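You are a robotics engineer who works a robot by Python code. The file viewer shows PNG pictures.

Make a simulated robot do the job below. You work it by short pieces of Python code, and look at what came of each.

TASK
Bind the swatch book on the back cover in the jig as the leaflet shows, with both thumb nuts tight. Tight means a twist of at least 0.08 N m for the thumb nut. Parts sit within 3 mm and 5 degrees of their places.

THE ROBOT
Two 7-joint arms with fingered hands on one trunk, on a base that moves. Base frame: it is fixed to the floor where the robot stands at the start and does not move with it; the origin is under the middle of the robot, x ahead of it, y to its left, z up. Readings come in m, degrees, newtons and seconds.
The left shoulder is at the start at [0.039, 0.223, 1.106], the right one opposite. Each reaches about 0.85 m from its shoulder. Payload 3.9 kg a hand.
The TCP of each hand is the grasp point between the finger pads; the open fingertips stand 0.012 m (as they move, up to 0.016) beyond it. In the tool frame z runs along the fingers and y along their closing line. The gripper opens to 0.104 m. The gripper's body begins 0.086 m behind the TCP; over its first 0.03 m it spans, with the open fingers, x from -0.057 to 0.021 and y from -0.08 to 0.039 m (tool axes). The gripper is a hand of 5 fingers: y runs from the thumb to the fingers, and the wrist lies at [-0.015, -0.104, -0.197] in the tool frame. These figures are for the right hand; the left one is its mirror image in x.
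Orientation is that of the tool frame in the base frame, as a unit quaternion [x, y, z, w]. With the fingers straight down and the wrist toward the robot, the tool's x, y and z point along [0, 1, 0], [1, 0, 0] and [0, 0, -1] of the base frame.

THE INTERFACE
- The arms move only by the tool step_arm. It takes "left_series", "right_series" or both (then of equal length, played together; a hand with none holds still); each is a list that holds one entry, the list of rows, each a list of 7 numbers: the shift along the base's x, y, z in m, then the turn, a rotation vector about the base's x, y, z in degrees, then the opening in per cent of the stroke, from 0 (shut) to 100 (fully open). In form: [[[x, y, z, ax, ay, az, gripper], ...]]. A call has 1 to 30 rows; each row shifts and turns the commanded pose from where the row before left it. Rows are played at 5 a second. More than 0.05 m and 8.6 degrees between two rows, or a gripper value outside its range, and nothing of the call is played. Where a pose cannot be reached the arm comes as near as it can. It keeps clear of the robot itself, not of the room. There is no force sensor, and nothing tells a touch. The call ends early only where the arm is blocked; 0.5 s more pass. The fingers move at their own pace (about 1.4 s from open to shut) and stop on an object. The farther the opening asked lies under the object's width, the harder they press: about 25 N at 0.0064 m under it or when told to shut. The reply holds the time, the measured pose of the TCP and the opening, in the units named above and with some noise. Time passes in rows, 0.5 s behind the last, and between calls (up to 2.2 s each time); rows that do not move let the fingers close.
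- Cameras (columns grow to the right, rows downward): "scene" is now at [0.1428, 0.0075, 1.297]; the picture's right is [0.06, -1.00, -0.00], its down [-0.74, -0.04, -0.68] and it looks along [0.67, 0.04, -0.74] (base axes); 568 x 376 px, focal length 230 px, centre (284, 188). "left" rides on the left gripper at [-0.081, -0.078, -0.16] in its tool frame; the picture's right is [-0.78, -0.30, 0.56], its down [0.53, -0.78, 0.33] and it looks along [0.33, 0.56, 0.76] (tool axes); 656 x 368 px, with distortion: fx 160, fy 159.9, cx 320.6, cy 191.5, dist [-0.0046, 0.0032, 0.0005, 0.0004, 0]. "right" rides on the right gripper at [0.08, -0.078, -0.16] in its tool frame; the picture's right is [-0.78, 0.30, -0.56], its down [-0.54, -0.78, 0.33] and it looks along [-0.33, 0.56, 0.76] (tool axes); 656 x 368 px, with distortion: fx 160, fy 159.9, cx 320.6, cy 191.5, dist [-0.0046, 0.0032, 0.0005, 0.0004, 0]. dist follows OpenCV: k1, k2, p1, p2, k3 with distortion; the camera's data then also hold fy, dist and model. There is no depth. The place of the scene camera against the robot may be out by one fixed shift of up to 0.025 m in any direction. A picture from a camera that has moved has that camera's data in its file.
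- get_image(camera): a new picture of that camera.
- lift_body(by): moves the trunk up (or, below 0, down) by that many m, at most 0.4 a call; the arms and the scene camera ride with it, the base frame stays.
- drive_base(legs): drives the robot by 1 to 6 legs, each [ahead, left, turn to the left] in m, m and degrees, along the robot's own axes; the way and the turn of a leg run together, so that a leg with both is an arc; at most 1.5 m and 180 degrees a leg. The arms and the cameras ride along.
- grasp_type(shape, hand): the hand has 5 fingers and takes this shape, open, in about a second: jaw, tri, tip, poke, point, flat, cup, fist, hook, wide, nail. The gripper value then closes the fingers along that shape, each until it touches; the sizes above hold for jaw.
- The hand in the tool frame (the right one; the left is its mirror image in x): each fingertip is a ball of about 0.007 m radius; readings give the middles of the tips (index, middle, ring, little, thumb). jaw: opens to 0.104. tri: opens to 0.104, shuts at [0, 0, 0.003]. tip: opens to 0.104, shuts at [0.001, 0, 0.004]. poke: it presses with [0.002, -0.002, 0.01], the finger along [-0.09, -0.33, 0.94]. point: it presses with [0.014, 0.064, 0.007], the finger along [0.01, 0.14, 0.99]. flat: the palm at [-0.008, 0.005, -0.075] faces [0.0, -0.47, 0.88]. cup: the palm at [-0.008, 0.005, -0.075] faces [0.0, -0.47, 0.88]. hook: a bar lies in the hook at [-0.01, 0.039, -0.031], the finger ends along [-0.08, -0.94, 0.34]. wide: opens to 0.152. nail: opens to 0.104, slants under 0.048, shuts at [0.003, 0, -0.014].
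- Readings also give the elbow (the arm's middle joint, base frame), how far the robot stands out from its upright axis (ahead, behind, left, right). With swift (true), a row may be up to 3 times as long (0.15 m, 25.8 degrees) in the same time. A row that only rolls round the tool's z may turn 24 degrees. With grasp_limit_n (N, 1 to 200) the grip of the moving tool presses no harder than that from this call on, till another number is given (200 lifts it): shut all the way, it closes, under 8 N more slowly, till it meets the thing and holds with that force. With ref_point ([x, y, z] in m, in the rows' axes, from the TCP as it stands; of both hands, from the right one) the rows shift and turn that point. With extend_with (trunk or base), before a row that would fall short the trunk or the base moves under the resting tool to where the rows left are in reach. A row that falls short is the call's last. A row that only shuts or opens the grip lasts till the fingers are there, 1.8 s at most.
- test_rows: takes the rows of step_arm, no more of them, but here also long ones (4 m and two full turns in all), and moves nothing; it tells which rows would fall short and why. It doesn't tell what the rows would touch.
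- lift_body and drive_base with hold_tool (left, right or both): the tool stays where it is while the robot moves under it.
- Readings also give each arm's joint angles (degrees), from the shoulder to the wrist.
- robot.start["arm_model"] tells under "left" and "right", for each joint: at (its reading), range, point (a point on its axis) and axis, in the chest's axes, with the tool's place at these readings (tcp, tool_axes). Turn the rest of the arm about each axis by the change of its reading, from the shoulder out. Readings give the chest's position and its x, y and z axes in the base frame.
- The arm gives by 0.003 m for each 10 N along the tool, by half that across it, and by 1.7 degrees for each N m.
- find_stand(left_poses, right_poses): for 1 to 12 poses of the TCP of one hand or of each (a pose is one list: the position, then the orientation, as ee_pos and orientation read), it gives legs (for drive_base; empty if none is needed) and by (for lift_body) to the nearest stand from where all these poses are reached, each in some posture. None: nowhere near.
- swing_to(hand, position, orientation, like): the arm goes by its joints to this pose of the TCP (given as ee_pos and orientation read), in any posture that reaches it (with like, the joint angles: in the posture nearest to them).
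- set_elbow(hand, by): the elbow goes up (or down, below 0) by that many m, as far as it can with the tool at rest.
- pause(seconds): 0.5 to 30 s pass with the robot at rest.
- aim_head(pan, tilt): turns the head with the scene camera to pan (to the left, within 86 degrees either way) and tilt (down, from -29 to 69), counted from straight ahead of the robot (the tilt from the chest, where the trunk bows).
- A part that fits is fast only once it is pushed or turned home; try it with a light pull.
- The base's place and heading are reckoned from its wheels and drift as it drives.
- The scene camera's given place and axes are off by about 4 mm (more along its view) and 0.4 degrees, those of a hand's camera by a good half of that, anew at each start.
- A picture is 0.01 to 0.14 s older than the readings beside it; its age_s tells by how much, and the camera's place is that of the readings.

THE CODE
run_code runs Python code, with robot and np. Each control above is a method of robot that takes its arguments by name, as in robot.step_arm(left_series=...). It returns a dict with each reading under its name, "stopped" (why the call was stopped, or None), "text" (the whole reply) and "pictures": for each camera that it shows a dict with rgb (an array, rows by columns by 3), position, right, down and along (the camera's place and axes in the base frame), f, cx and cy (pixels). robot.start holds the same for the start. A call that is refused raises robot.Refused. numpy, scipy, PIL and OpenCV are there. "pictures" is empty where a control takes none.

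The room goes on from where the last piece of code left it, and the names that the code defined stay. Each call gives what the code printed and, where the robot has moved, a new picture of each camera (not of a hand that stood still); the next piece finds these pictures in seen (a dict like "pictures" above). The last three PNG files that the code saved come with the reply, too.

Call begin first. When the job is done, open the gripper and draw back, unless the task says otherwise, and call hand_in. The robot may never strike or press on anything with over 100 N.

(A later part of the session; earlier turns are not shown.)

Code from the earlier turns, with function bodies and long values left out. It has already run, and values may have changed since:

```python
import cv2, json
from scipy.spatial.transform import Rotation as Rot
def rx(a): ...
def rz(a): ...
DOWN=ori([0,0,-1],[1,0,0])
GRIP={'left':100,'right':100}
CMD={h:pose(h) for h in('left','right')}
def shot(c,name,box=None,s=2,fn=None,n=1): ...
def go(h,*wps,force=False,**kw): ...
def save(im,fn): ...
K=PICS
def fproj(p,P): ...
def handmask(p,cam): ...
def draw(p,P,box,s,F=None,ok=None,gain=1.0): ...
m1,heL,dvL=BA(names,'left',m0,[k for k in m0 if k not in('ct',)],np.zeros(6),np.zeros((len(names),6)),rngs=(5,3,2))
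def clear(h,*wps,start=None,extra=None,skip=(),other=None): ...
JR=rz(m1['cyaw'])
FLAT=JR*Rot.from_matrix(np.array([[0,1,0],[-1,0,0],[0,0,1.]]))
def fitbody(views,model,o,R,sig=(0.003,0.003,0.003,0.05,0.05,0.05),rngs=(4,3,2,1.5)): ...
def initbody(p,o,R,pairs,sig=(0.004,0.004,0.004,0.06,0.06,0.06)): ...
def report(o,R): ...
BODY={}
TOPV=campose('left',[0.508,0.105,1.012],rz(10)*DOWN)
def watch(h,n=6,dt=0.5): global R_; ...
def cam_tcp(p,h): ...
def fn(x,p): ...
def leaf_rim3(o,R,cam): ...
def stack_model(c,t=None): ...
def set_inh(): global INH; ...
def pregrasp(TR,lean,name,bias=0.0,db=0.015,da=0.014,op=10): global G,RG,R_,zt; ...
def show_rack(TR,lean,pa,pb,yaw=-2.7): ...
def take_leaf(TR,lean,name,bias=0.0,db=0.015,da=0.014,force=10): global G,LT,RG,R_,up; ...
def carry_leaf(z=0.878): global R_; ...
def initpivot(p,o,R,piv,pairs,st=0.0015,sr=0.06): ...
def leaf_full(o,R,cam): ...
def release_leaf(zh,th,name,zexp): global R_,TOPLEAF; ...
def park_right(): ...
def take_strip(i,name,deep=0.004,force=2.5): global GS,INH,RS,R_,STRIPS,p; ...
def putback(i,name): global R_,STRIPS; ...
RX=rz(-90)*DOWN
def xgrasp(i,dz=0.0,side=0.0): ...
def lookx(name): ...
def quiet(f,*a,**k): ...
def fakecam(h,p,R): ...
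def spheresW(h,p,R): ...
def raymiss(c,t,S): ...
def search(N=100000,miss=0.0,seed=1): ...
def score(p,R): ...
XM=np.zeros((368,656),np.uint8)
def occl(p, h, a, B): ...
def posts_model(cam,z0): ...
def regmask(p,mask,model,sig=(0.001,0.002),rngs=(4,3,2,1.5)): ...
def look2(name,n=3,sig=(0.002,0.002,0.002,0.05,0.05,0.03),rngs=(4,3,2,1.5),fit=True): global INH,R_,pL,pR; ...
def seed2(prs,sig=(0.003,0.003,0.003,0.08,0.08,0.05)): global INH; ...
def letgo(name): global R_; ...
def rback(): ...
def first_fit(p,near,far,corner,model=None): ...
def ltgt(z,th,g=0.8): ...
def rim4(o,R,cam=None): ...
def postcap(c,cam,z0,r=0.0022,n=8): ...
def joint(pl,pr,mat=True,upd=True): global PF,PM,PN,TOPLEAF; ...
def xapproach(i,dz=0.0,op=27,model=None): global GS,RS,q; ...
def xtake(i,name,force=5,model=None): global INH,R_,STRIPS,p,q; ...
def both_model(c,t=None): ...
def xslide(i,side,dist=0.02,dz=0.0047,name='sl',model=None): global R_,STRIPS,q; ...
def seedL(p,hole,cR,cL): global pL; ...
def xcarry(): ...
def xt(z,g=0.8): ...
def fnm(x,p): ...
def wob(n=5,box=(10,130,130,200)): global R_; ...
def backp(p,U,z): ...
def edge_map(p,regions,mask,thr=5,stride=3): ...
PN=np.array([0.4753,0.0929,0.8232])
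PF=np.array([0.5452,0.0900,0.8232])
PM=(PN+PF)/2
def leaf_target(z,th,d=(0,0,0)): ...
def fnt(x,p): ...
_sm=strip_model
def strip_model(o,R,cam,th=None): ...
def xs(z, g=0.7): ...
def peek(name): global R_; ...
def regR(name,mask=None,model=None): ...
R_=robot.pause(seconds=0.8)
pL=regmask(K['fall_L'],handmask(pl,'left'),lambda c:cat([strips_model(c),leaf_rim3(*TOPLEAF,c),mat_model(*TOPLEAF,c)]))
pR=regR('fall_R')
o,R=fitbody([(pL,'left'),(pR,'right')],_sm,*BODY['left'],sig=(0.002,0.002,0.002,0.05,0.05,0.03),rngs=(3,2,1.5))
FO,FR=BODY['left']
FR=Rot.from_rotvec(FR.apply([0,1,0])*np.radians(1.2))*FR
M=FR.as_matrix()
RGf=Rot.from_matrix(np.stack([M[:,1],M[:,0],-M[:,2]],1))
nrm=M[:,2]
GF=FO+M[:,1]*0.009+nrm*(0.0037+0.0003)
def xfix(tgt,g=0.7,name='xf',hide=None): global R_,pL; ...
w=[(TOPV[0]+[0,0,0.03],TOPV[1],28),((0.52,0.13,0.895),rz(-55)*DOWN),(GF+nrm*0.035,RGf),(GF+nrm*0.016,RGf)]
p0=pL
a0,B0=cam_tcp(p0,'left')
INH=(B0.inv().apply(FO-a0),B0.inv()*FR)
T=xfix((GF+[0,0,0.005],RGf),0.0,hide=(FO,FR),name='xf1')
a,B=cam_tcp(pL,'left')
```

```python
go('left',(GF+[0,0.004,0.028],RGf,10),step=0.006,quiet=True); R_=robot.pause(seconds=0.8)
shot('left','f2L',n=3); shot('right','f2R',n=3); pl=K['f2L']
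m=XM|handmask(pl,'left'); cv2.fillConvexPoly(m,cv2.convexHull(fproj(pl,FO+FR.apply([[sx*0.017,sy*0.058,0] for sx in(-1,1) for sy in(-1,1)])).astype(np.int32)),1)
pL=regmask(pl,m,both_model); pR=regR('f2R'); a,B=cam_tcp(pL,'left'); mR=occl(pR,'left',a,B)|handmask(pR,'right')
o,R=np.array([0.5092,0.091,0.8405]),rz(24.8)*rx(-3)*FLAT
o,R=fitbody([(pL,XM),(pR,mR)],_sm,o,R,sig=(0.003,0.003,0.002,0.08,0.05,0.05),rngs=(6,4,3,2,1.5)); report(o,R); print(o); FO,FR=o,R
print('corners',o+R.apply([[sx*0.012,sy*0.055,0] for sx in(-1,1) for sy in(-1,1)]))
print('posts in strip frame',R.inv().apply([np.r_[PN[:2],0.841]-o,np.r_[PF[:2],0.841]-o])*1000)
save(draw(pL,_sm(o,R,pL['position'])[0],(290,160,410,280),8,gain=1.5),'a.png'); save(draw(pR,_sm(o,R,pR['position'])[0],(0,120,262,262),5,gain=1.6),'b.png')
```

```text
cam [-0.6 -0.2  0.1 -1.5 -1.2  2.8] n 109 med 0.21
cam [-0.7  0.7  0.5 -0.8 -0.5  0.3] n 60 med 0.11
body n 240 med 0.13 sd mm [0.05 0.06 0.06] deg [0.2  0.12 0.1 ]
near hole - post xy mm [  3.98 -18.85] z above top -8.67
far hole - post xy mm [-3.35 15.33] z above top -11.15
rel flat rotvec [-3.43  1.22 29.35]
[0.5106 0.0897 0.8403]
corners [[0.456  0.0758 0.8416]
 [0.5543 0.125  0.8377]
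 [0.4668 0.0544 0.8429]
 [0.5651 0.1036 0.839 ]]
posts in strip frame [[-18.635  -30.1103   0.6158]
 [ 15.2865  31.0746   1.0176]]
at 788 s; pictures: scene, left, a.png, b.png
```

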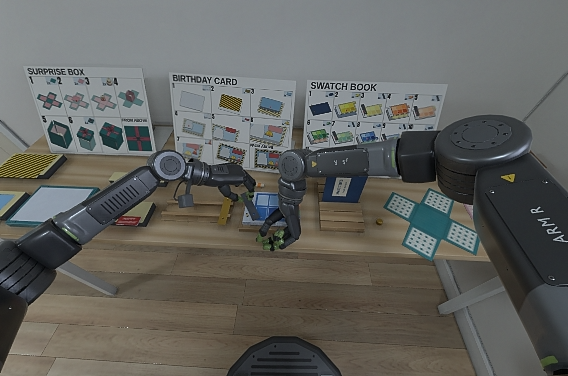

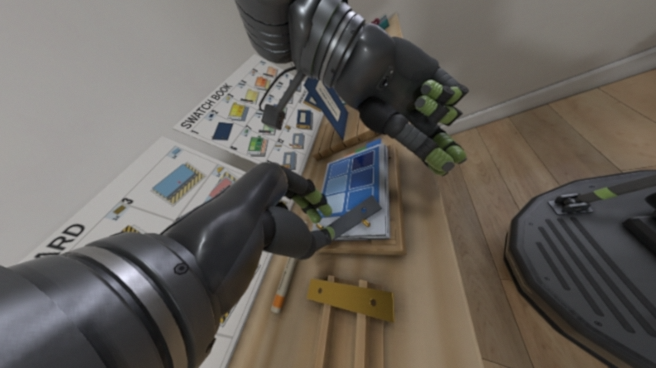

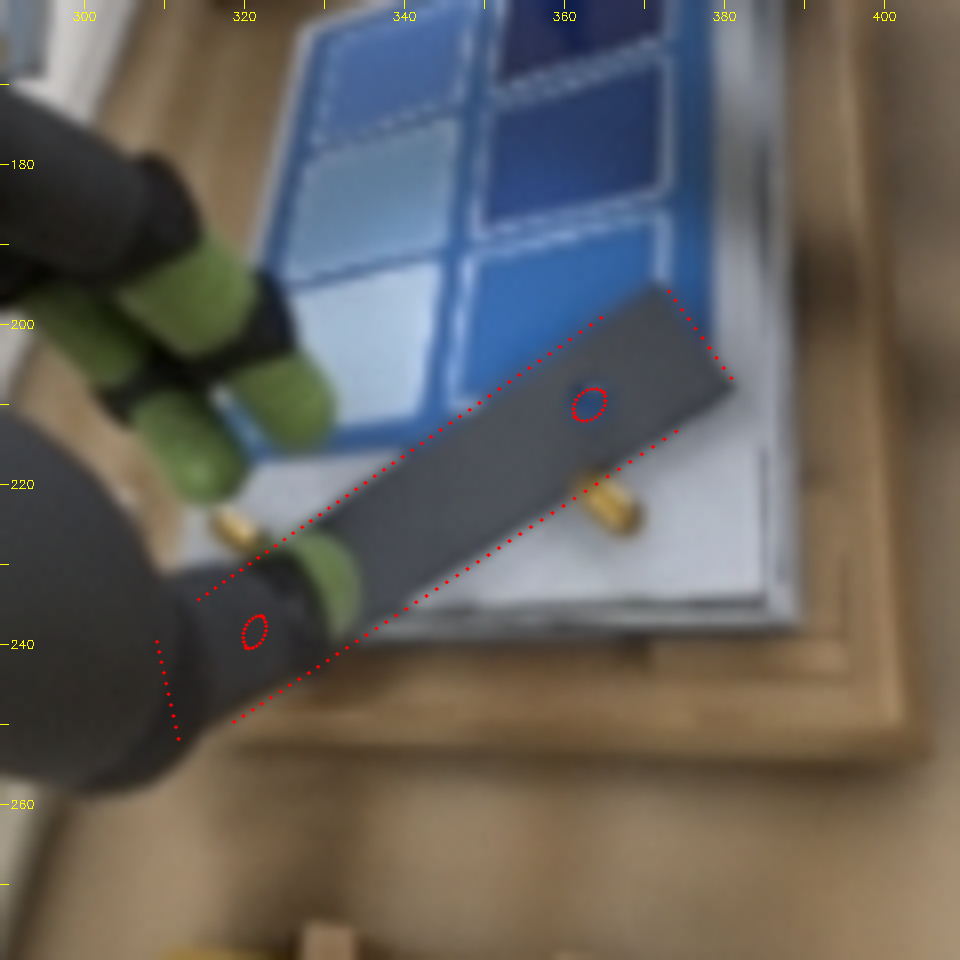

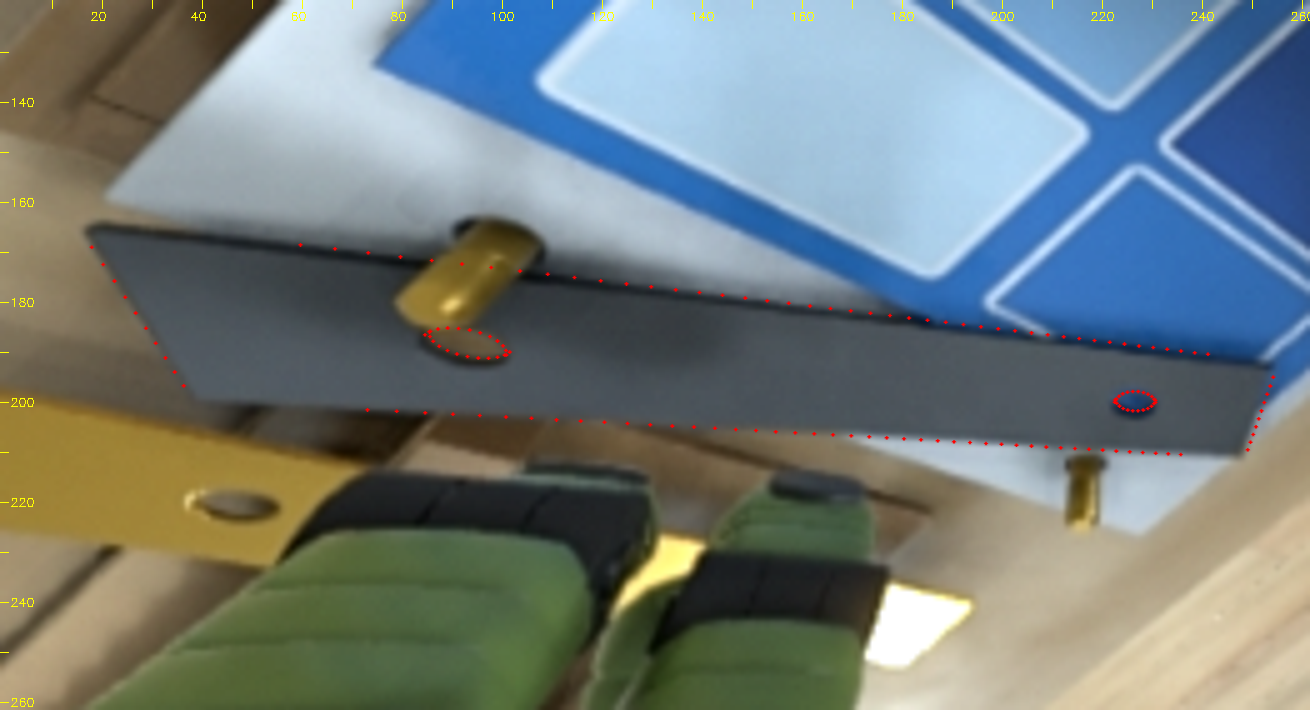

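```python
rback()
yawF=m1['cyaw']+(FR*FLAT.inv()).as_rotvec(degrees=True)[2]; print(yawF)
u_=rz(yawF).apply([1,0,0]); RD=rz(yawF)*RX
a,B=CMD['left']; go('left',(a+[0,0.02,0.005],RD,70),step=0.01,grasp_limit_n=10,quiet=True); R_=robot.pause(seconds=0.6)
tp=np.array(R_['left_fingertips']); print(tp*1000); fm=(tp[0]+tp[1])/2
def dragpose(c,yaw,z,s=0.005):
    R=rz(yaw)*RX; return np.r_[c[:2],z]+rz(yaw).apply([s,0,0])-R.apply(fm),R
t0=dragpose(FO,yawF,0.8403+0.007+0.008)
go('left',(t0[0]+[0,0,0.01],t0[1]),t0,step=0.01,quiet=True)
XM0=XM.copy(); XM=np.zeros_like(XM); cv2.fillPoly(XM,[np.array([(0,140),(300,140),(335,175),(330,205),(300,215),(345,240),(350,285),(0,367)],np.int32)],1)
T=xfix(t0,0.8,hide=(FO,FR)); save(draw(pL,np.vstack([_sm(FO,FR,pL['position'])[0],T,pL['static']]),(270,130,410,290),6,gain=1.5),'a.png')
```

```text
26.608683206532014
[[ -9.   43.1   4. ]
 [  8.7  42.6   4.1]
 [ 25.3  -7.  -54.7]
 [ 36.4  -7.4 -60.8]
 [ -0.4 -44.9   2.6]]
cam [-0.3  0.5  2.2 -1.5 -1.1  0.3] n 83 med 0.17
cam tcp err [-0.1 -0.3  0.1] [ 0.1 -0.  -0. ]
tips in strip frame [[1.2, -4.6, 15.0], [0.8, 13.1, 15.5], [-86.6, 3.9, 21.3]]
at 797 s; pictures: scene, right, left, a.png
```

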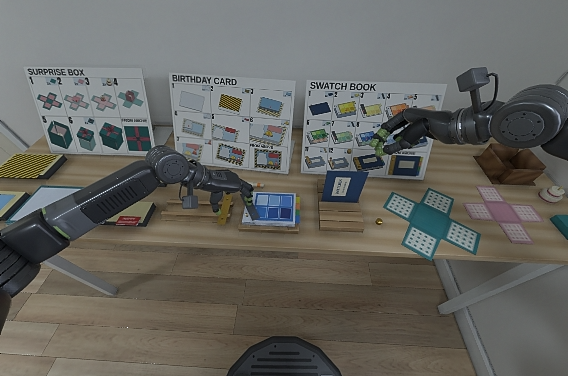

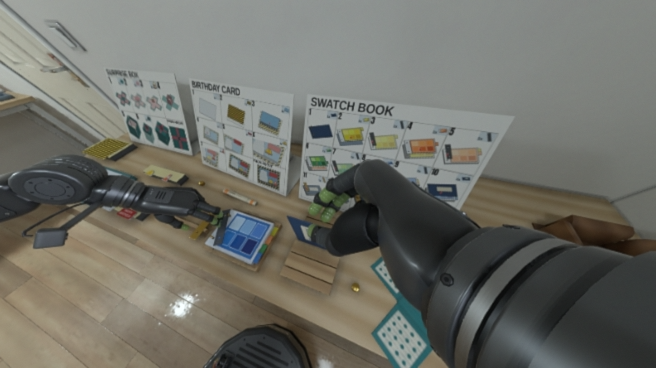

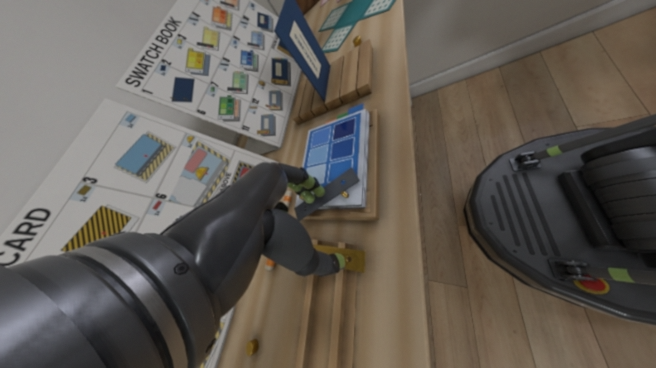

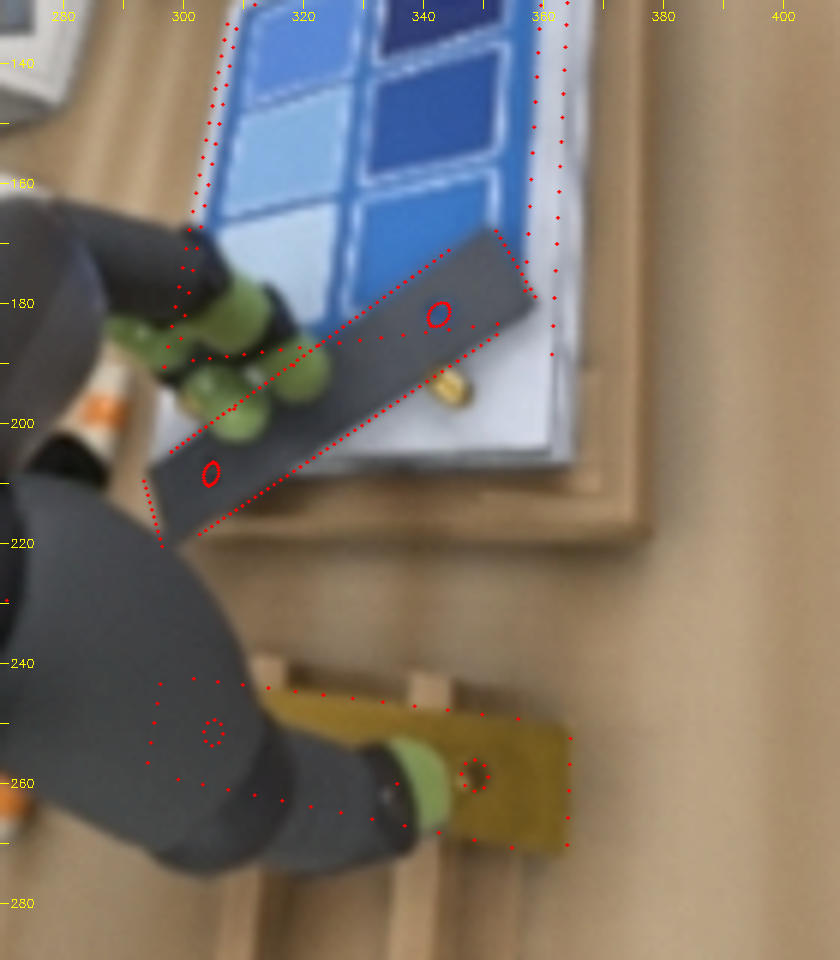

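```python
t1=dragpose(FO,yawF,0.8403+0.007-0.0015)
go('left',t1,step=0.002,quiet=True); T=xfix(t1,0.0,hide=(FO,FR)); print(np.array(R_['left_fingertips'])[:2]*1000)
c2=FO-u_*0.033; t2=dragpose(c2,yawF,0.8403+0.007-0.001)
go('left',t2,step=0.003,quiet=True); T=xfix(t2,0.0,hide=(c2,FR)); print(np.array(R_['left_fingertips'])[:2]*1000)
save(draw(pL,np.vstack([_sm(c2,FR,pL['position'])[0],T,pL['static']]),(270,130,410,290),6,gain=1.5),'a.png')
```

```text
cam [ 0.7  1.3  1.3 -2.1 -0.   0.1] n 76 med 0.24
cam tcp err [-0.9  1.4  2.5] [-0.1 -0.1  0.2]
tips in strip frame [[0.9, -4.3, 8.4], [-1.5, 13.5, 8.7], [-88.8, 4.0, 14.1]]
[[-9.1 44.9  3.6]
 [ 8.7 42.6  4.1]]
cam [-0.8  1.3  0.9 -1.8 -0.9 -0.2] n 53 med 0.2
cam tcp err [0.2 1.5 2.9] [-0.1 -0.3  0.2]
tips in strip frame [[-1.0, -2.5, 8.8], [0.3, 14.6, 9.9], [-87.5, 4.9, 14.3]]
[[-8.3 42.6  4.3]
 [ 8.8 43.9  3.8]]
at 802 s; pictures: scene, left, a.png
```

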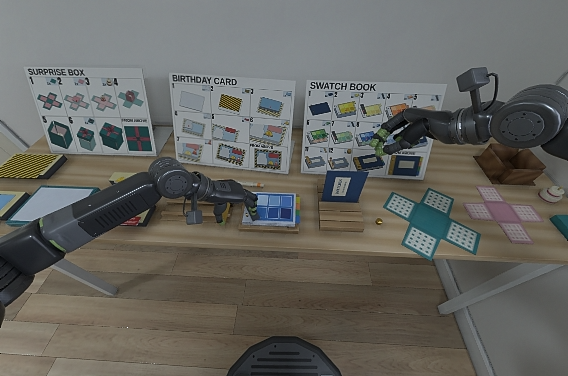

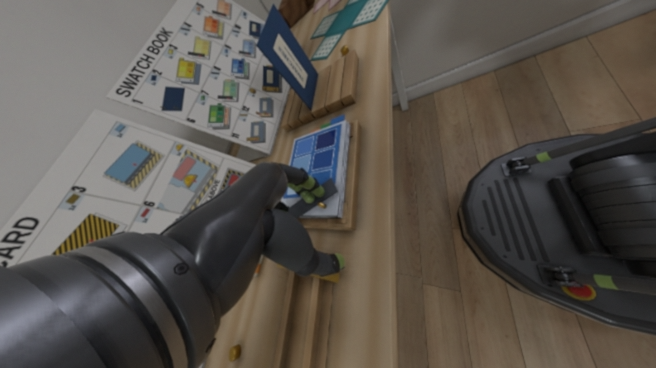

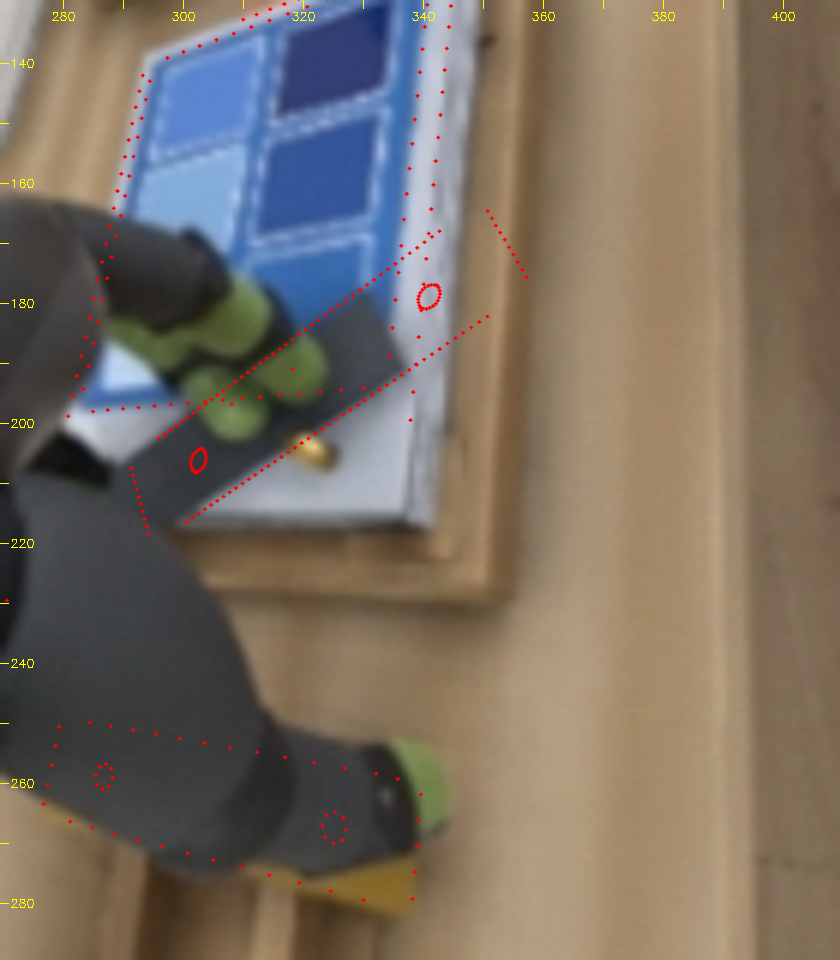

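```python
a,B=CMD['left']; go('left',(a+[0,0,0.03],B),step=0.008,quiet=True)
RK=rz(yawF)*DOWN; E0=FO+FR.apply([0,0.055,0])
w=[((0.53,0.13,0.89),rz(yawF-45)*DOWN),((E0[0]+0.012,E0[1]+0.006,0.89),RK)]
print(quiet(clear,'left',*w,other=CMD['right']))
go('left',*w,step=0.02,ang=7); print(R_['left_joint angles'])
R_=robot.grasp_type(shape='poke',hand='left'); GRIP['left']=100; R_=robot.pause(seconds=0.8)
print(np.array(R_['left_fingertips'])*1000,R_['left_opening'])
shot('left','pk0',n=3); pl=K['pk0']; pL=regmask(pl,handmask(pl,'left'),both_model); a,B=cam_tcp(pL,'left'); T=a+B.apply(np.array(R_['left_fingertips']))
save(draw(pL,np.vstack([_sm(FO,FR,pL['position'])[0],T]),(260,150,440,330),5,gain=1.5),'a.png')
```

```text
{'rack': (0.119, 1, 8), 'table': (0.065, 0, 0), 'jig': (0.044, 0, 0), 'posts': (0.023, 0, 0), 'strips': (0.052, 0, 0), 'block': (0.23, 1, 3), 'leaflets': (0.115, 1, 1), 'hand': (0.177, 1, 8)}
left [0.5717 0.1222 0.8888] y [0.892 0.452 0.005] z [ 0.006  0.    -1.   ] op 0.0729 tri [58.7, 23.3, -62.1, 89.4, 22.4, -94.4, 77.1]
   err mm [-0.1  1.9 -1.2] deg [ 0.  -0.3  0.3]
[58.7, 23.3, -62.1, 89.4, 22.4, -94.4, 77.1]
[[ -2.4  -1.    2.7]
 [  8.8  -3.  -46.2]
 [ 25.2  -7.8 -54.3]
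 [ 38.3  -8.4 -61.5]
 [ -5.9  -2.9 -40.8]] 0.0
cam [-1.1  0.4  1.  -0.2  1.3 -1.2] n 101 med 0.16
at 809 s; pictures: scene, left, a.png
```

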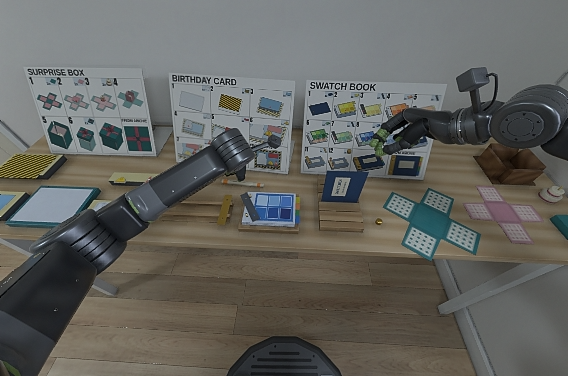

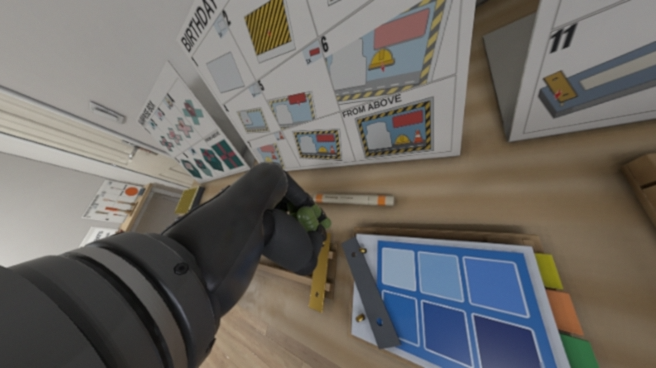

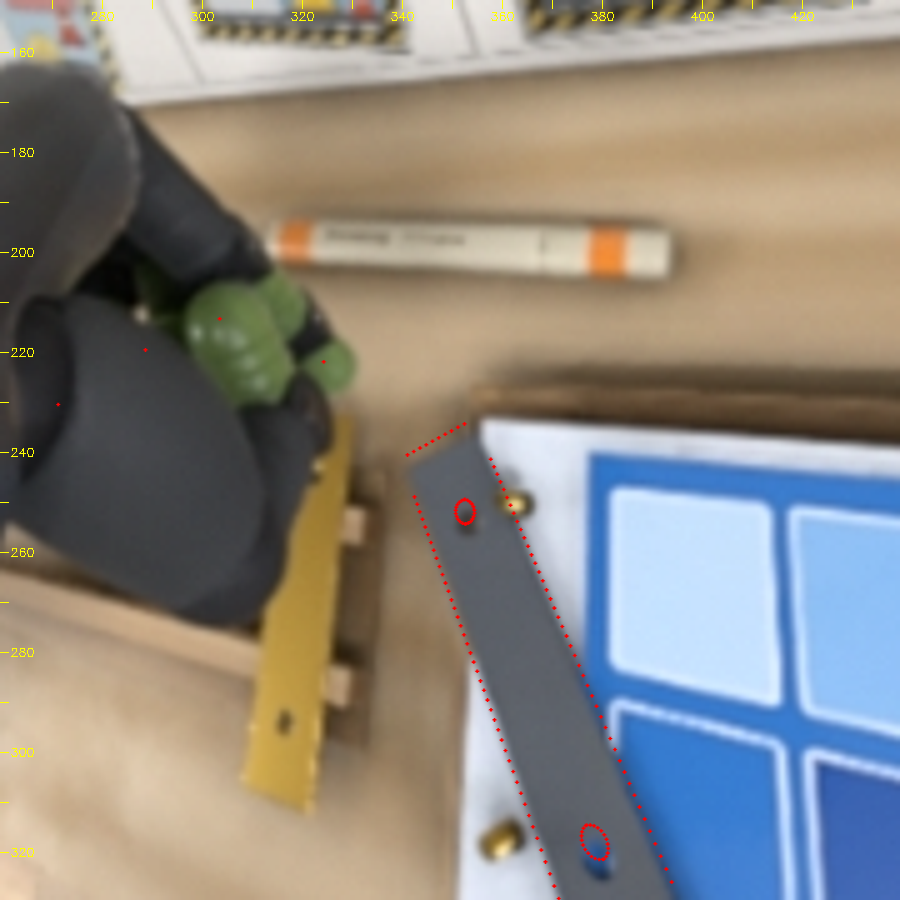

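```python
XM=handmask(pl,'left').copy(); cv2.fillPoly(XM,[np.array([(250,150),(290,155),(335,205),(336,232),(328,250),(315,280),(250,280)],np.int32)],1)
def fitflat(p,o,R,rngs=(5,4,3,2,1.5)):
    o,R=fitbody([(p,XM)],_sm,o,R,sig=(0.004,0.004,0.0005,0.02,0.02,0.08),rngs=rngs)
    print('strip',o,'yaw',round(m1['cyaw']+(R*FLAT.inv()).as_rotvec(degrees=True)[2],1),'ends',o+R.apply([[0,-0.055,0],[0,0.055,0]])); return o,R
FO,FR=fitflat(pL,FO-u_*0.0025,FR)
tipo=np.array(R_['left_fingertips'])[0]
def pk(c,R=None): R=R or RK; return np.array(c)-R.apply(tipo),R
u_=FR.apply([0,1,0])*[1,1,0]; u_/=np.linalg.norm(u_); l_=np.array([-u_[1],u_[0],0]); E0=FO+FR.apply([0,0.055,0])
c0=np.r_[(E0+u_*0.012+l_*0.001)[:2],0.839]
go('left',pk(c0+[0,0,0.02]),step=0.01,quiet=True); T=xfix(pk(c0+[0,0,0.02]),0.8,hide=(FO,FR))
go('left',pk(c0),step=0.004,quiet=True); T=xfix(pk(c0),0.6,hide=(FO,FR))
c1=c0-u_*0.022; print(c1); go('left',pk(c1),step=0.002,quiet=True); T=xfix(pk(c1),0.0,hide=(FO-u_*0.017,FR))
FO,FR=fitflat(pL,FO-u_*0.017,FR)
save(draw(pL,np.vstack([_sm(FO,FR,pL['position'])[0],T]),(280,170,440,350),5,gain=1.5),'a.png')
```

```text
body n 145 med 0.19 sd mm [0.15 0.12 0.28] deg [0.66 0.66 0.29]
strip [0.5078 0.0884 0.8398] yaw 26.4 ends [[0.4586 0.0639 0.841 ]
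 [0.5571 0.1128 0.8387]]
cam [-0.6  0.1  0.3 -0.   0.5 -0.8] n 81 med 0.15
cam tcp err [-0.6  3.1  1.1] [-0.1 -0.2  0.3]
tips in strip frame [[-2.0, 68.4, 21.6], [-11.1, 64.1, 71.2], [3.3, 64.5, 65.0]]
cam [-1.6  0.1  1.6 -0.9 -0.4 -2.9] n 78 med 0.19
cam tcp err [-0.6  1.4  0.1] [ 0.  -0.1 -0.2]
tips in strip frame [[-1.8, 68.1, 0.6], [-10.7, 64.0, 50.3], [3.7, 64.2, 44.0]]
[0.5477 0.1092 0.839 ]
cam [-1.3  0.8  2.9  0.6 -2.3  0.5] n 84 med 0.13
cam tcp err [ 0.7 -0.8  0.2] [ 0.2  0.4 -0.3]
tips in strip frame [[-0.8, 64.4, 1.0], [-7.9, 59.4, 50.2], [6.4, 59.6, 43.8]]
body n 95 med 0.16 sd mm [0.19 0.19 0.45] deg [0.58 0.55 0.32]
strip [0.4925 0.0827 0.8398] yaw 24.3 ends [[0.4423 0.0601 0.8409]
 [0.5426 0.1053 0.8386]]
at 817 s; pictures: scene, left, a.png
```

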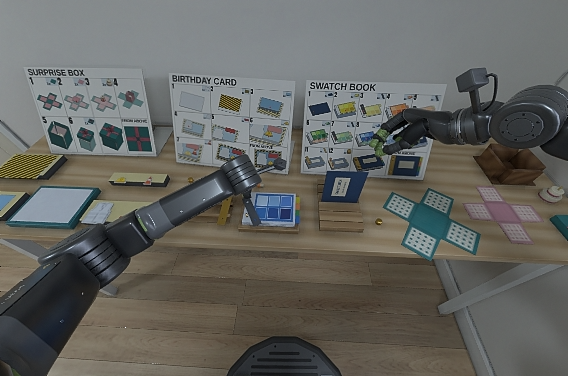

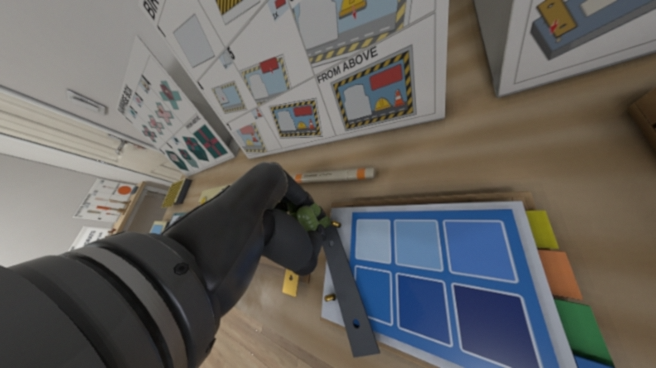

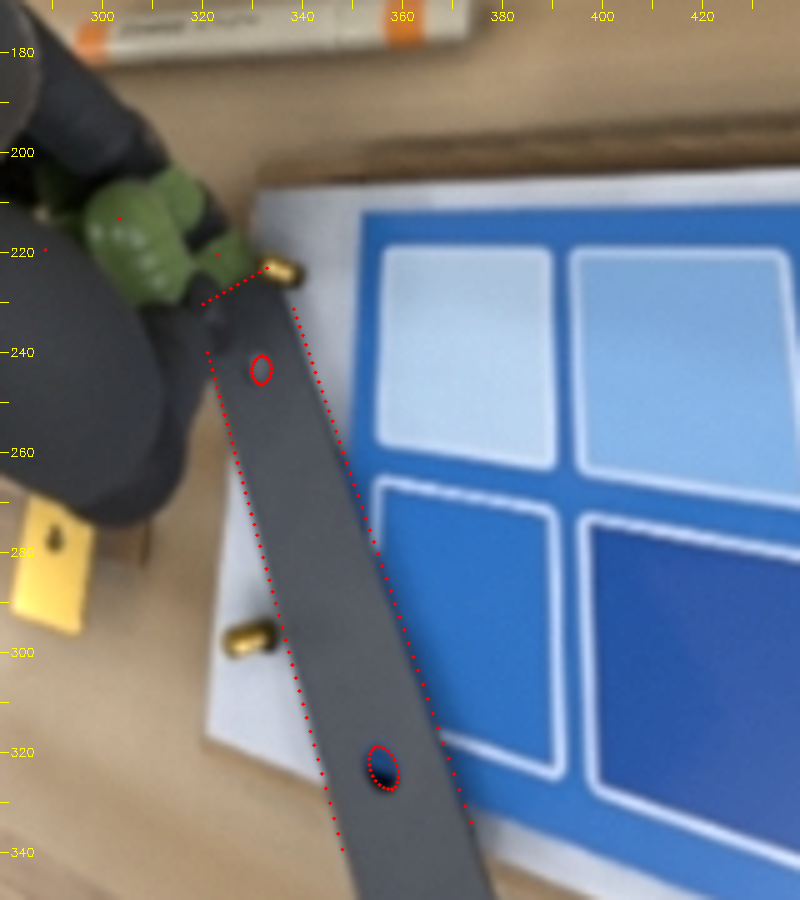

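```python
def axes():
    global u_,l_,E0
    u_=FR.apply([0,1,0])*[1,1,0]; u_/=np.linalg.norm(u_); l_=np.array([-u_[1],u_[0],0]); E0=FO+FR.apply([0,0.055,0])
axes(); ZK=0.8448
c0=np.r_[(E0+u_*0.009+l_*0.0005)[:2],ZK]
go('left',pk(np.r_[c0[:2],0.839]),pk(c0),step=0.002,quiet=True); T=xfix(pk(c0),0.7,hide=(FO,FR)); print(T[0])
c1=c0-u_*0.02; go('left',pk(c1),step=0.002,quiet=True); T=xfix(pk(c1),0.0,hide=(FO-u_*0.015,FR)); print(T[0])
save(draw(pL,np.vstack([_sm(FO-u_*0.015,FR,pL['position'])[0],T]),(280,170,440,368),5,gain=1.5),'a.png')
```

```text
cam [-1.2 -0.   1.4  0.1 -1.7 -1. ] n 89 med 0.15
cam tcp err [ 0.7  0.1 -0.3] [ 0.   0.4 -0.3]
tips in strip frame [[-1.0, 66.7, 6.3], [-8.5, 61.4, 55.4], [5.9, 62.1, 49.3]]
[0.5528 0.1113 0.8447]
cam [ 0.7  0.  -0.6 -0.7 -0.5 -0.6] n 76 med 0.14
cam tcp err [ 0.3 -2.3  0.2] [0.2 0.2 0.2]
tips in strip frame [[1.7, 60.7, 5.9], [-6.4, 54.8, 55.7], [8.0, 55.7, 49.5]]
[0.5347 0.1002 0.8446]
at 823 s; pictures: scene, left, a.png
```

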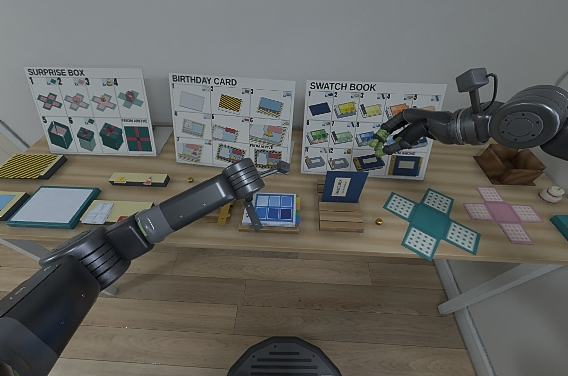

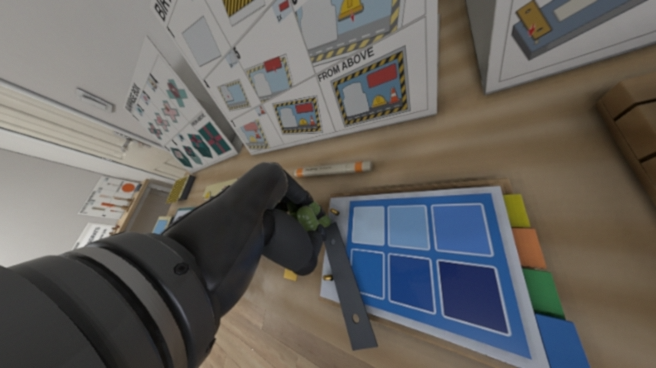

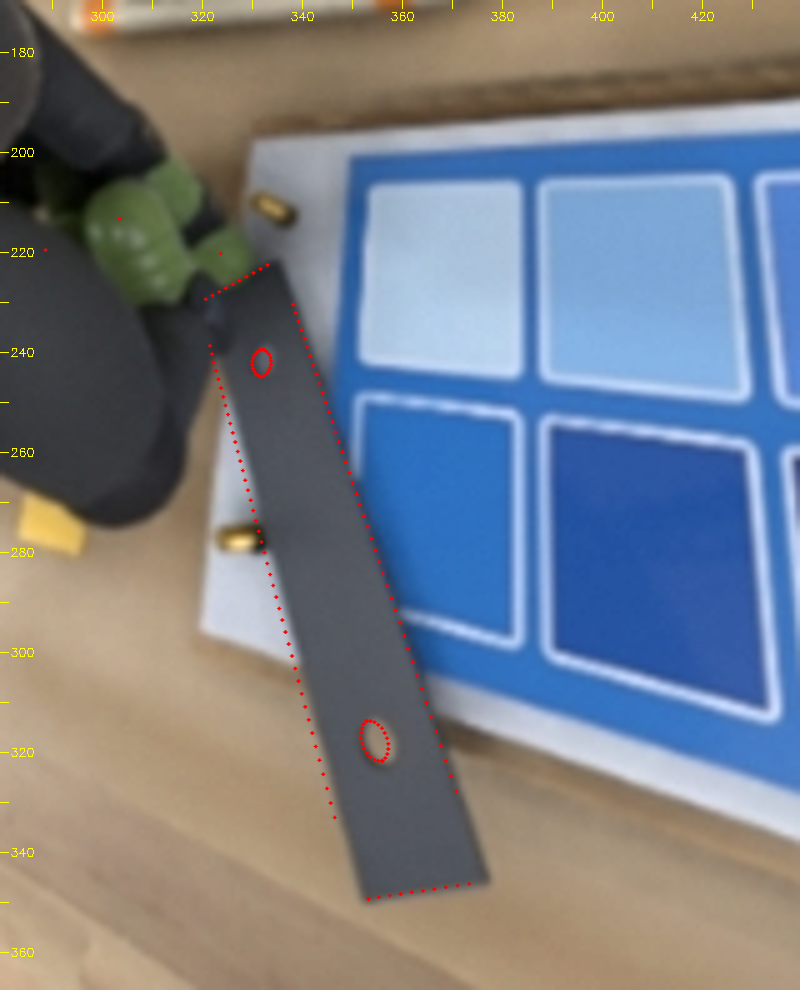

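```python
FO,FR=fitflat(pL,FO-u_*0.015,FR); axes()
c1=CMD['left'][0]+RK.apply(tipo); d=(FO[0]-0.4695)/u_[0]; print('push',d)
c2=c1-u_*d; go('left',pk(c2),step=0.002,quiet=True); T=xfix(pk(c2),0.0,hide=(FO-u_*d,FR)); FO,FR=fitflat(pL,FO-u_*d,FR); axes()
go('left',pk(c2+u_*0.003),pk(c2+u_*0.003+[0,0,0.012]),step=0.003,quiet=True)
c3=np.r_[(FO+u_*0.044+l_*0.021)[:2],ZK]
go('left',pk(c3+[0,0,0.012]),pk(c3),step=0.004,quiet=True); T=xfix(pk(c3),0.7,hide=(FO,FR)); print(T[0])
save(draw(pL,np.vstack([_sm(FO,FR,pL['position'])[0],T]),(280,170,440,368),5,gain=1.5),'a.png')
```

```text
body n 93 med 0.11 sd mm [0.18 0.19 0.45] deg [0.6  0.59 0.34]
strip [0.4792 0.075  0.8399] yaw 24.3 ends [[0.4291 0.0524 0.8417]
 [0.5293 0.0976 0.8381]]
push 0.010608042273277262
cam [-1.3 -1.4  0.5  0.3 -2.7 -1.6] n 99 med 0.12
cam tcp err [ 0.5  3.7 -0.7] [0.4 0.1 0.3]
tips in strip frame [[-5.3, 63.5, 6.1], [-13.6, 56.9, 55.7], [0.8, 57.9, 49.6]]
body n 75 med 0.11 sd mm [0.22 0.2  0.47] deg [0.65 0.77 0.44]
strip [0.4657 0.0734 0.8398] yaw 24.5 ends [[0.4156 0.0506 0.8404]
 [0.5158 0.0962 0.8392]]
cam [-0.4 -0.9  0.7 -0.7 -1.4 -1.7] n 96 med 0.09
cam tcp err [-1.3 -0.3  0.3] [0.1 0.2 0.1]
tips in strip frame [[-20.6, 42.4, 6.1], [-29.6, 39.8, 56.1], [-15.2, 40.5, 50.0]]
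[0.4957 0.11   0.8445]
at 830 s; pictures: scene, left, a.png
```

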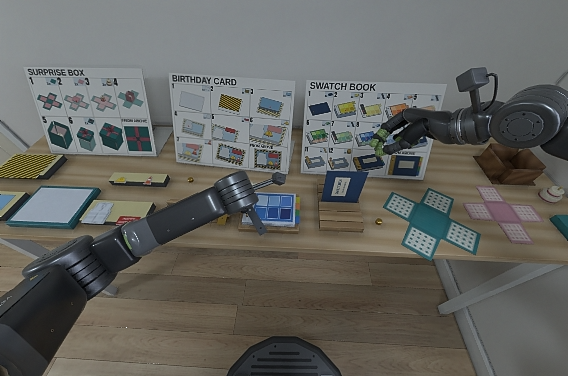

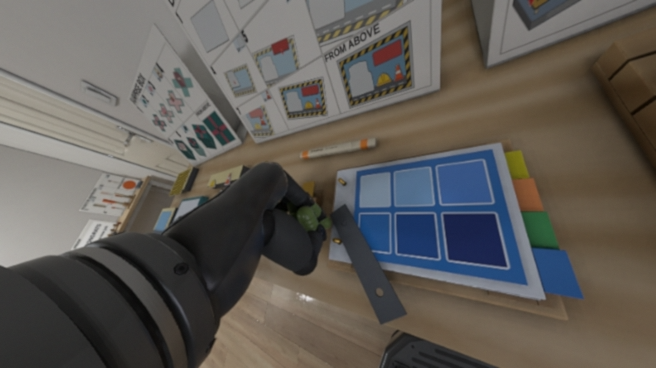

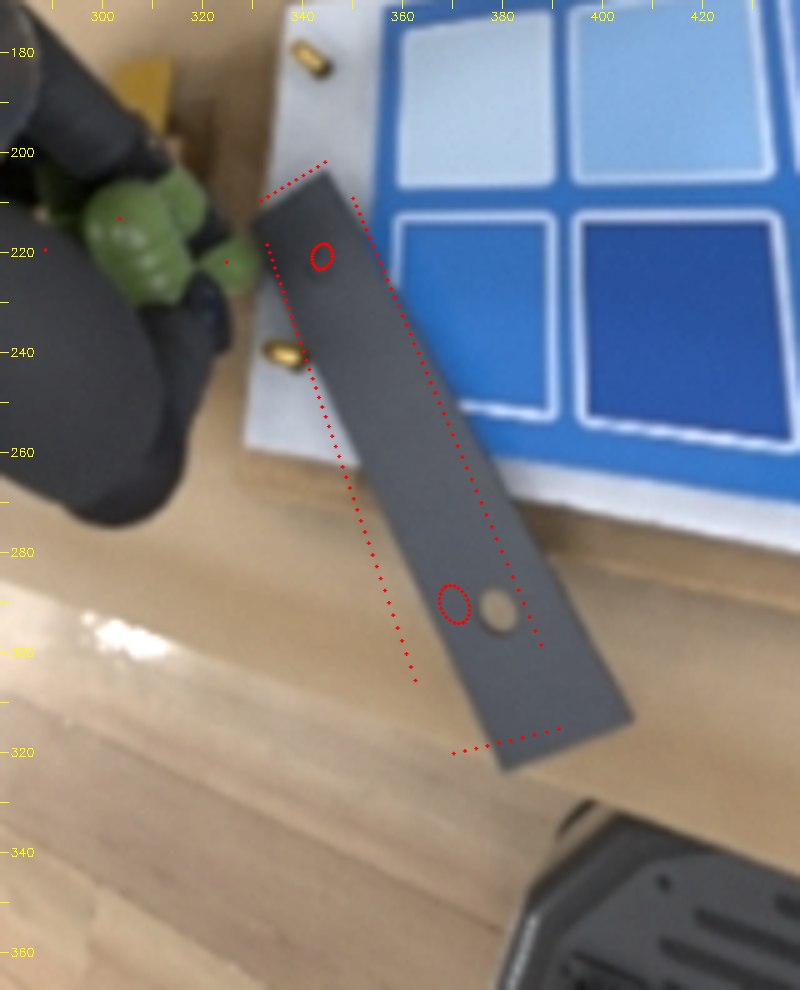

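```python
def seedflat(pts,sig=(0.01,0.01,0.0005,0.02,0.02,0.3)):
    global FO,FR
    FO,FR=initbody(pL,FO,FR,pts,sig); FO,FR=fitflat(pL,FO,FR,(3,2,1.5)); axes()
    J=lambda P:((np.array(P)-np.r_[PM[:2],0])@JR.as_matrix()*1000).round(1)
    print('centre in jig frame',J(FO))
seedflat([((0,-0.035,0),(379,291.5)),((-0.012,-0.055,0),(380.3,324)),((0.012,-0.055,0),(406.5,313.3)),((0.012,0.055,0),(344.5,203.5)),((-0.012,0.055,0),(330,213))])
a,B=cam_tcp(pL,'left'); T=a+B.apply(np.array(R_['left_fingertips'])); print(FR.inv().apply(T[0]-FO)*1000)
save(draw(pL,np.vstack([_sm(FO,FR,pL['position'])[0],T]),(280,170,440,368),5,gain=1.5),'a.png')
```

```text
init res [ 0.  -0.4 -0.2 -0.6  0.1  0.5  0.9 -1.1 -0.5  1.9]
body n 119 med 0.09 sd mm [0.1  0.08 0.27] deg [0.78 0.49 0.19]
strip [0.4645 0.0688 0.8404] yaw 30.7 ends [[0.4172 0.0407 0.8407]
 [0.5118 0.0968 0.84  ]]
centre in jig frame [-44.6 -24.8 840.4]
[-19.4093  47.8788   4.676 ]
at 830 s; pictures: a.png
```

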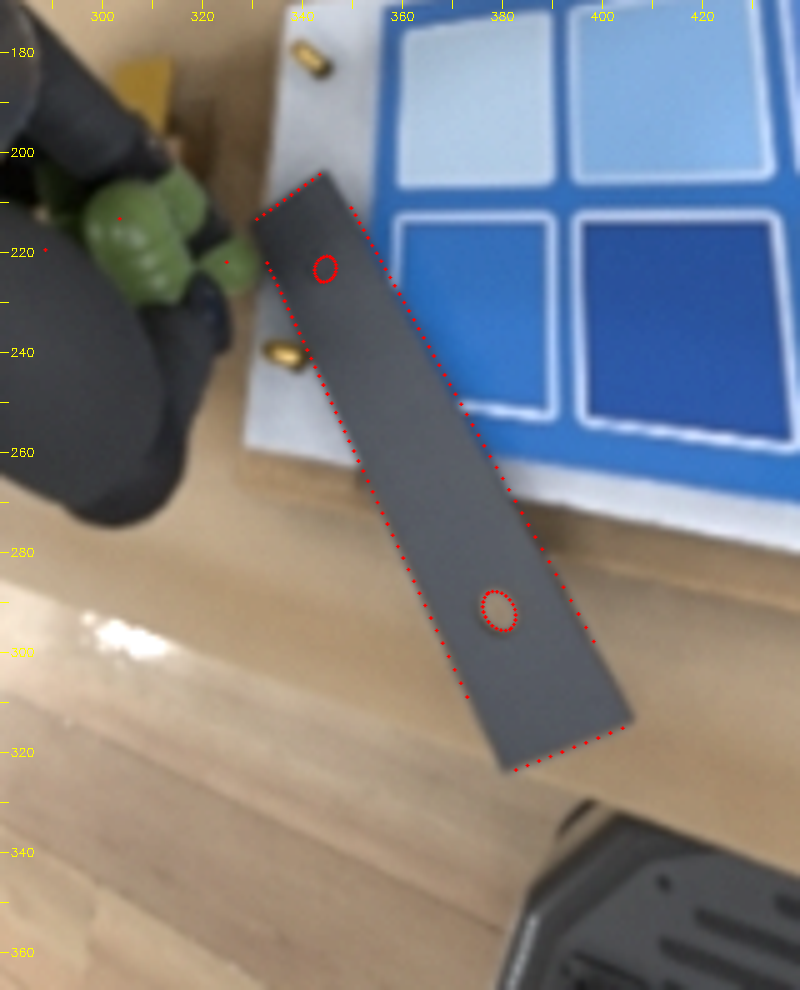

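```python
yaw0=30.7; w=[]
for dy in (-4,-10,-16,-22,-28,-31):
    c=FO+rz(dy).apply(u_*0.046+l_*0.018)+np.array([0.001,-0.003,0])*(-dy/31); c[2]=0.8455; w.append(pk(c))
go('left',*w,step=0.002,quiet=True)
FO=FO+[0.001,-0.003,0]; FR=rz(-30)*FR
T=xfix(w[-1],0.0,hide=(FO,FR))
save(draw(pL,np.vstack([_sm(FO,FR,pL['position'])[0],T]),(260,170,420,368),5,gain=1.5),'a.png')
```

```text
cam [-0.5  1.5  0.5  1.5 -0.4  2.7] n 92 med 0.14
cam tcp err [-0.7 -0.6  0.6] [ 0.1 -0.3 -0.2]
tips in strip frame [[-16.6, 44.9, 6.5], [-25.0, 38.4, 55.1], [-11.9, 44.9, 49.6]]
at 835 s; pictures: scene, left, a.png
```

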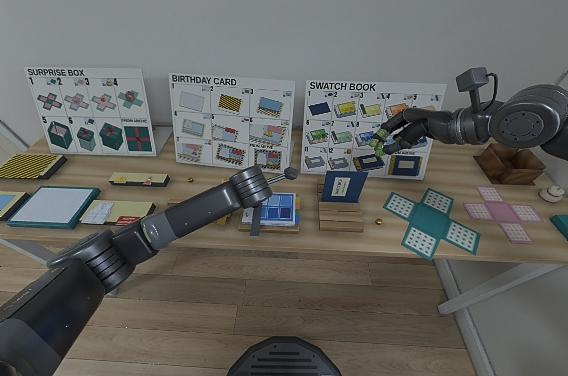

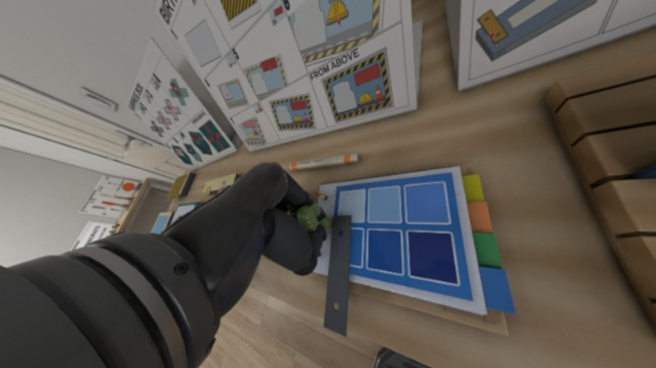

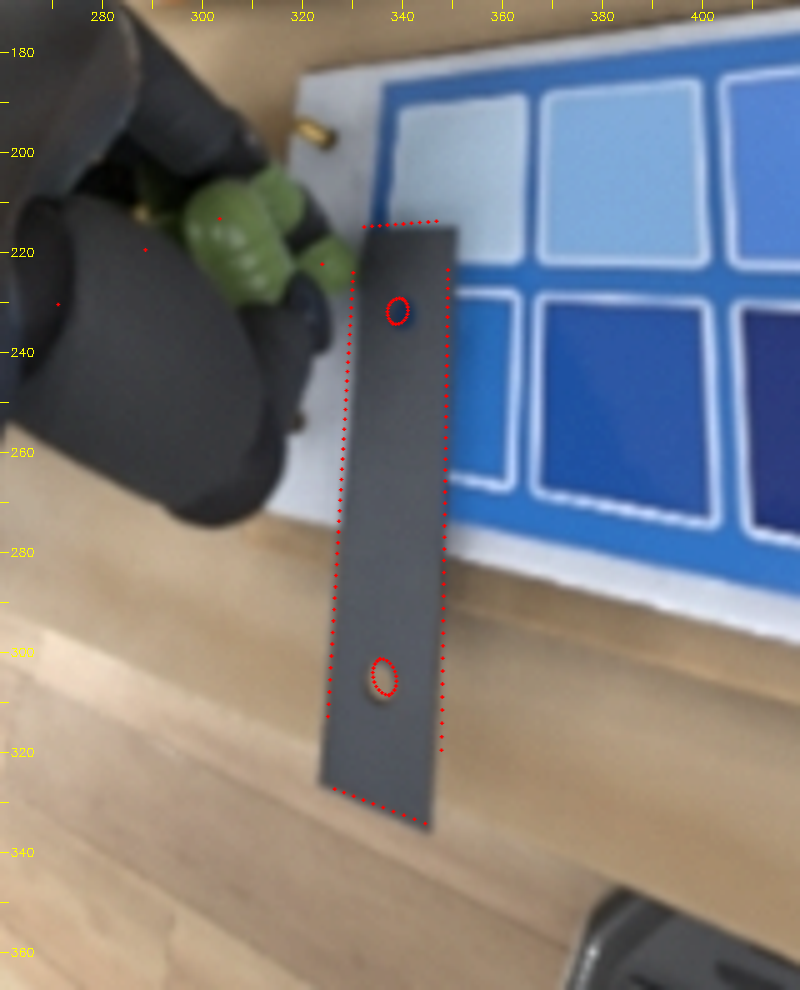

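```python
FO,FR=fitflat(pL,FO,FR,(3,2,1.5)); axes(); print(((FO-np.r_[PM[:2],0])@JR.as_matrix()*1000).round(1))
a,B=CMD['left']; go('left',(a+[0,0.004,0],B),(a+[0,0.006,0.05],B),step=0.006,quiet=True)
R_=robot.grasp_type(shape='tri',hand='left'); GRIP['left']=100
yawF=m1['cyaw']+(FR*FLAT.inv()).as_rotvec(degrees=True)[2]; RGf=rz(yawF)*RX
GF=FO-u_*0.029; GF[2]=0.8408-0.001+0.0037
go('left',(None,None,29),quiet=True,grasp_limit_n=6)
go('left',((0.47,0.09,0.895),rz(-35)*DOWN),(GF+[0,0,0.04],RGf),(GF+[0,0,0.016],RGf,None,0.008),step=0.02,ang=7); print(R_['left_joint angles'])
XM=XM0.copy()
T=xfix((GF+[0,0,0.016],RGf),0.8,hide=(FO,FR)); FO,FR=fitflat(pL,FO,FR,(3,2,1.5)); axes()
save(draw(pL,np.vstack([_sm(FO,FR,pL['position'])[0],T,pL['static']]),(250,140,400,290),6,gain=1.5),'a.png')
```

```text
body n 107 med 0.07 sd mm [0.17 0.16 0.31] deg [0.57 0.59 0.3 ]
strip [0.4644 0.0648 0.8404] yaw -2.0 ends [[0.4094 0.0667 0.8403]
 [0.5194 0.063  0.8406]]
[-44.5 -28.8 840.4]
left [0.4357 0.0642 0.857 ] y [-0.032 -0.999  0.007] z [-0.006 -0.007 -1.   ] op 0.0307 tri [59.4, 37.9, -69.8, 94.9, 91.1, -63.3, -45.6]
   err mm [ 0.3 -1.6 -2.5] deg [-0.4  0.3  0.1]
[59.4, 37.9, -69.8, 94.9, 91.1, -63.3, -45.6]
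cam [-1.   0.5  0.3 -0.2 -0.8  0.5] n 50 med 0.15
cam tcp err [ 0.2 -3.5 -0.5] [-0.3  0.   0.1]
tips in strip frame [[26.0, -36.2, 14.9], [25.5, -19.2, 14.9], [-18.9, -28.7, 15.5]]
body n 58 med 0.1 sd mm [0.35 0.38 0.48] deg [0.96 1.03 0.63]
strip [0.4662 0.063  0.8404] yaw -1.7 ends [[0.4113 0.0647 0.8404]
 [0.5212 0.0614 0.8403]]
at 846 s; pictures: scene, left, a.png
```

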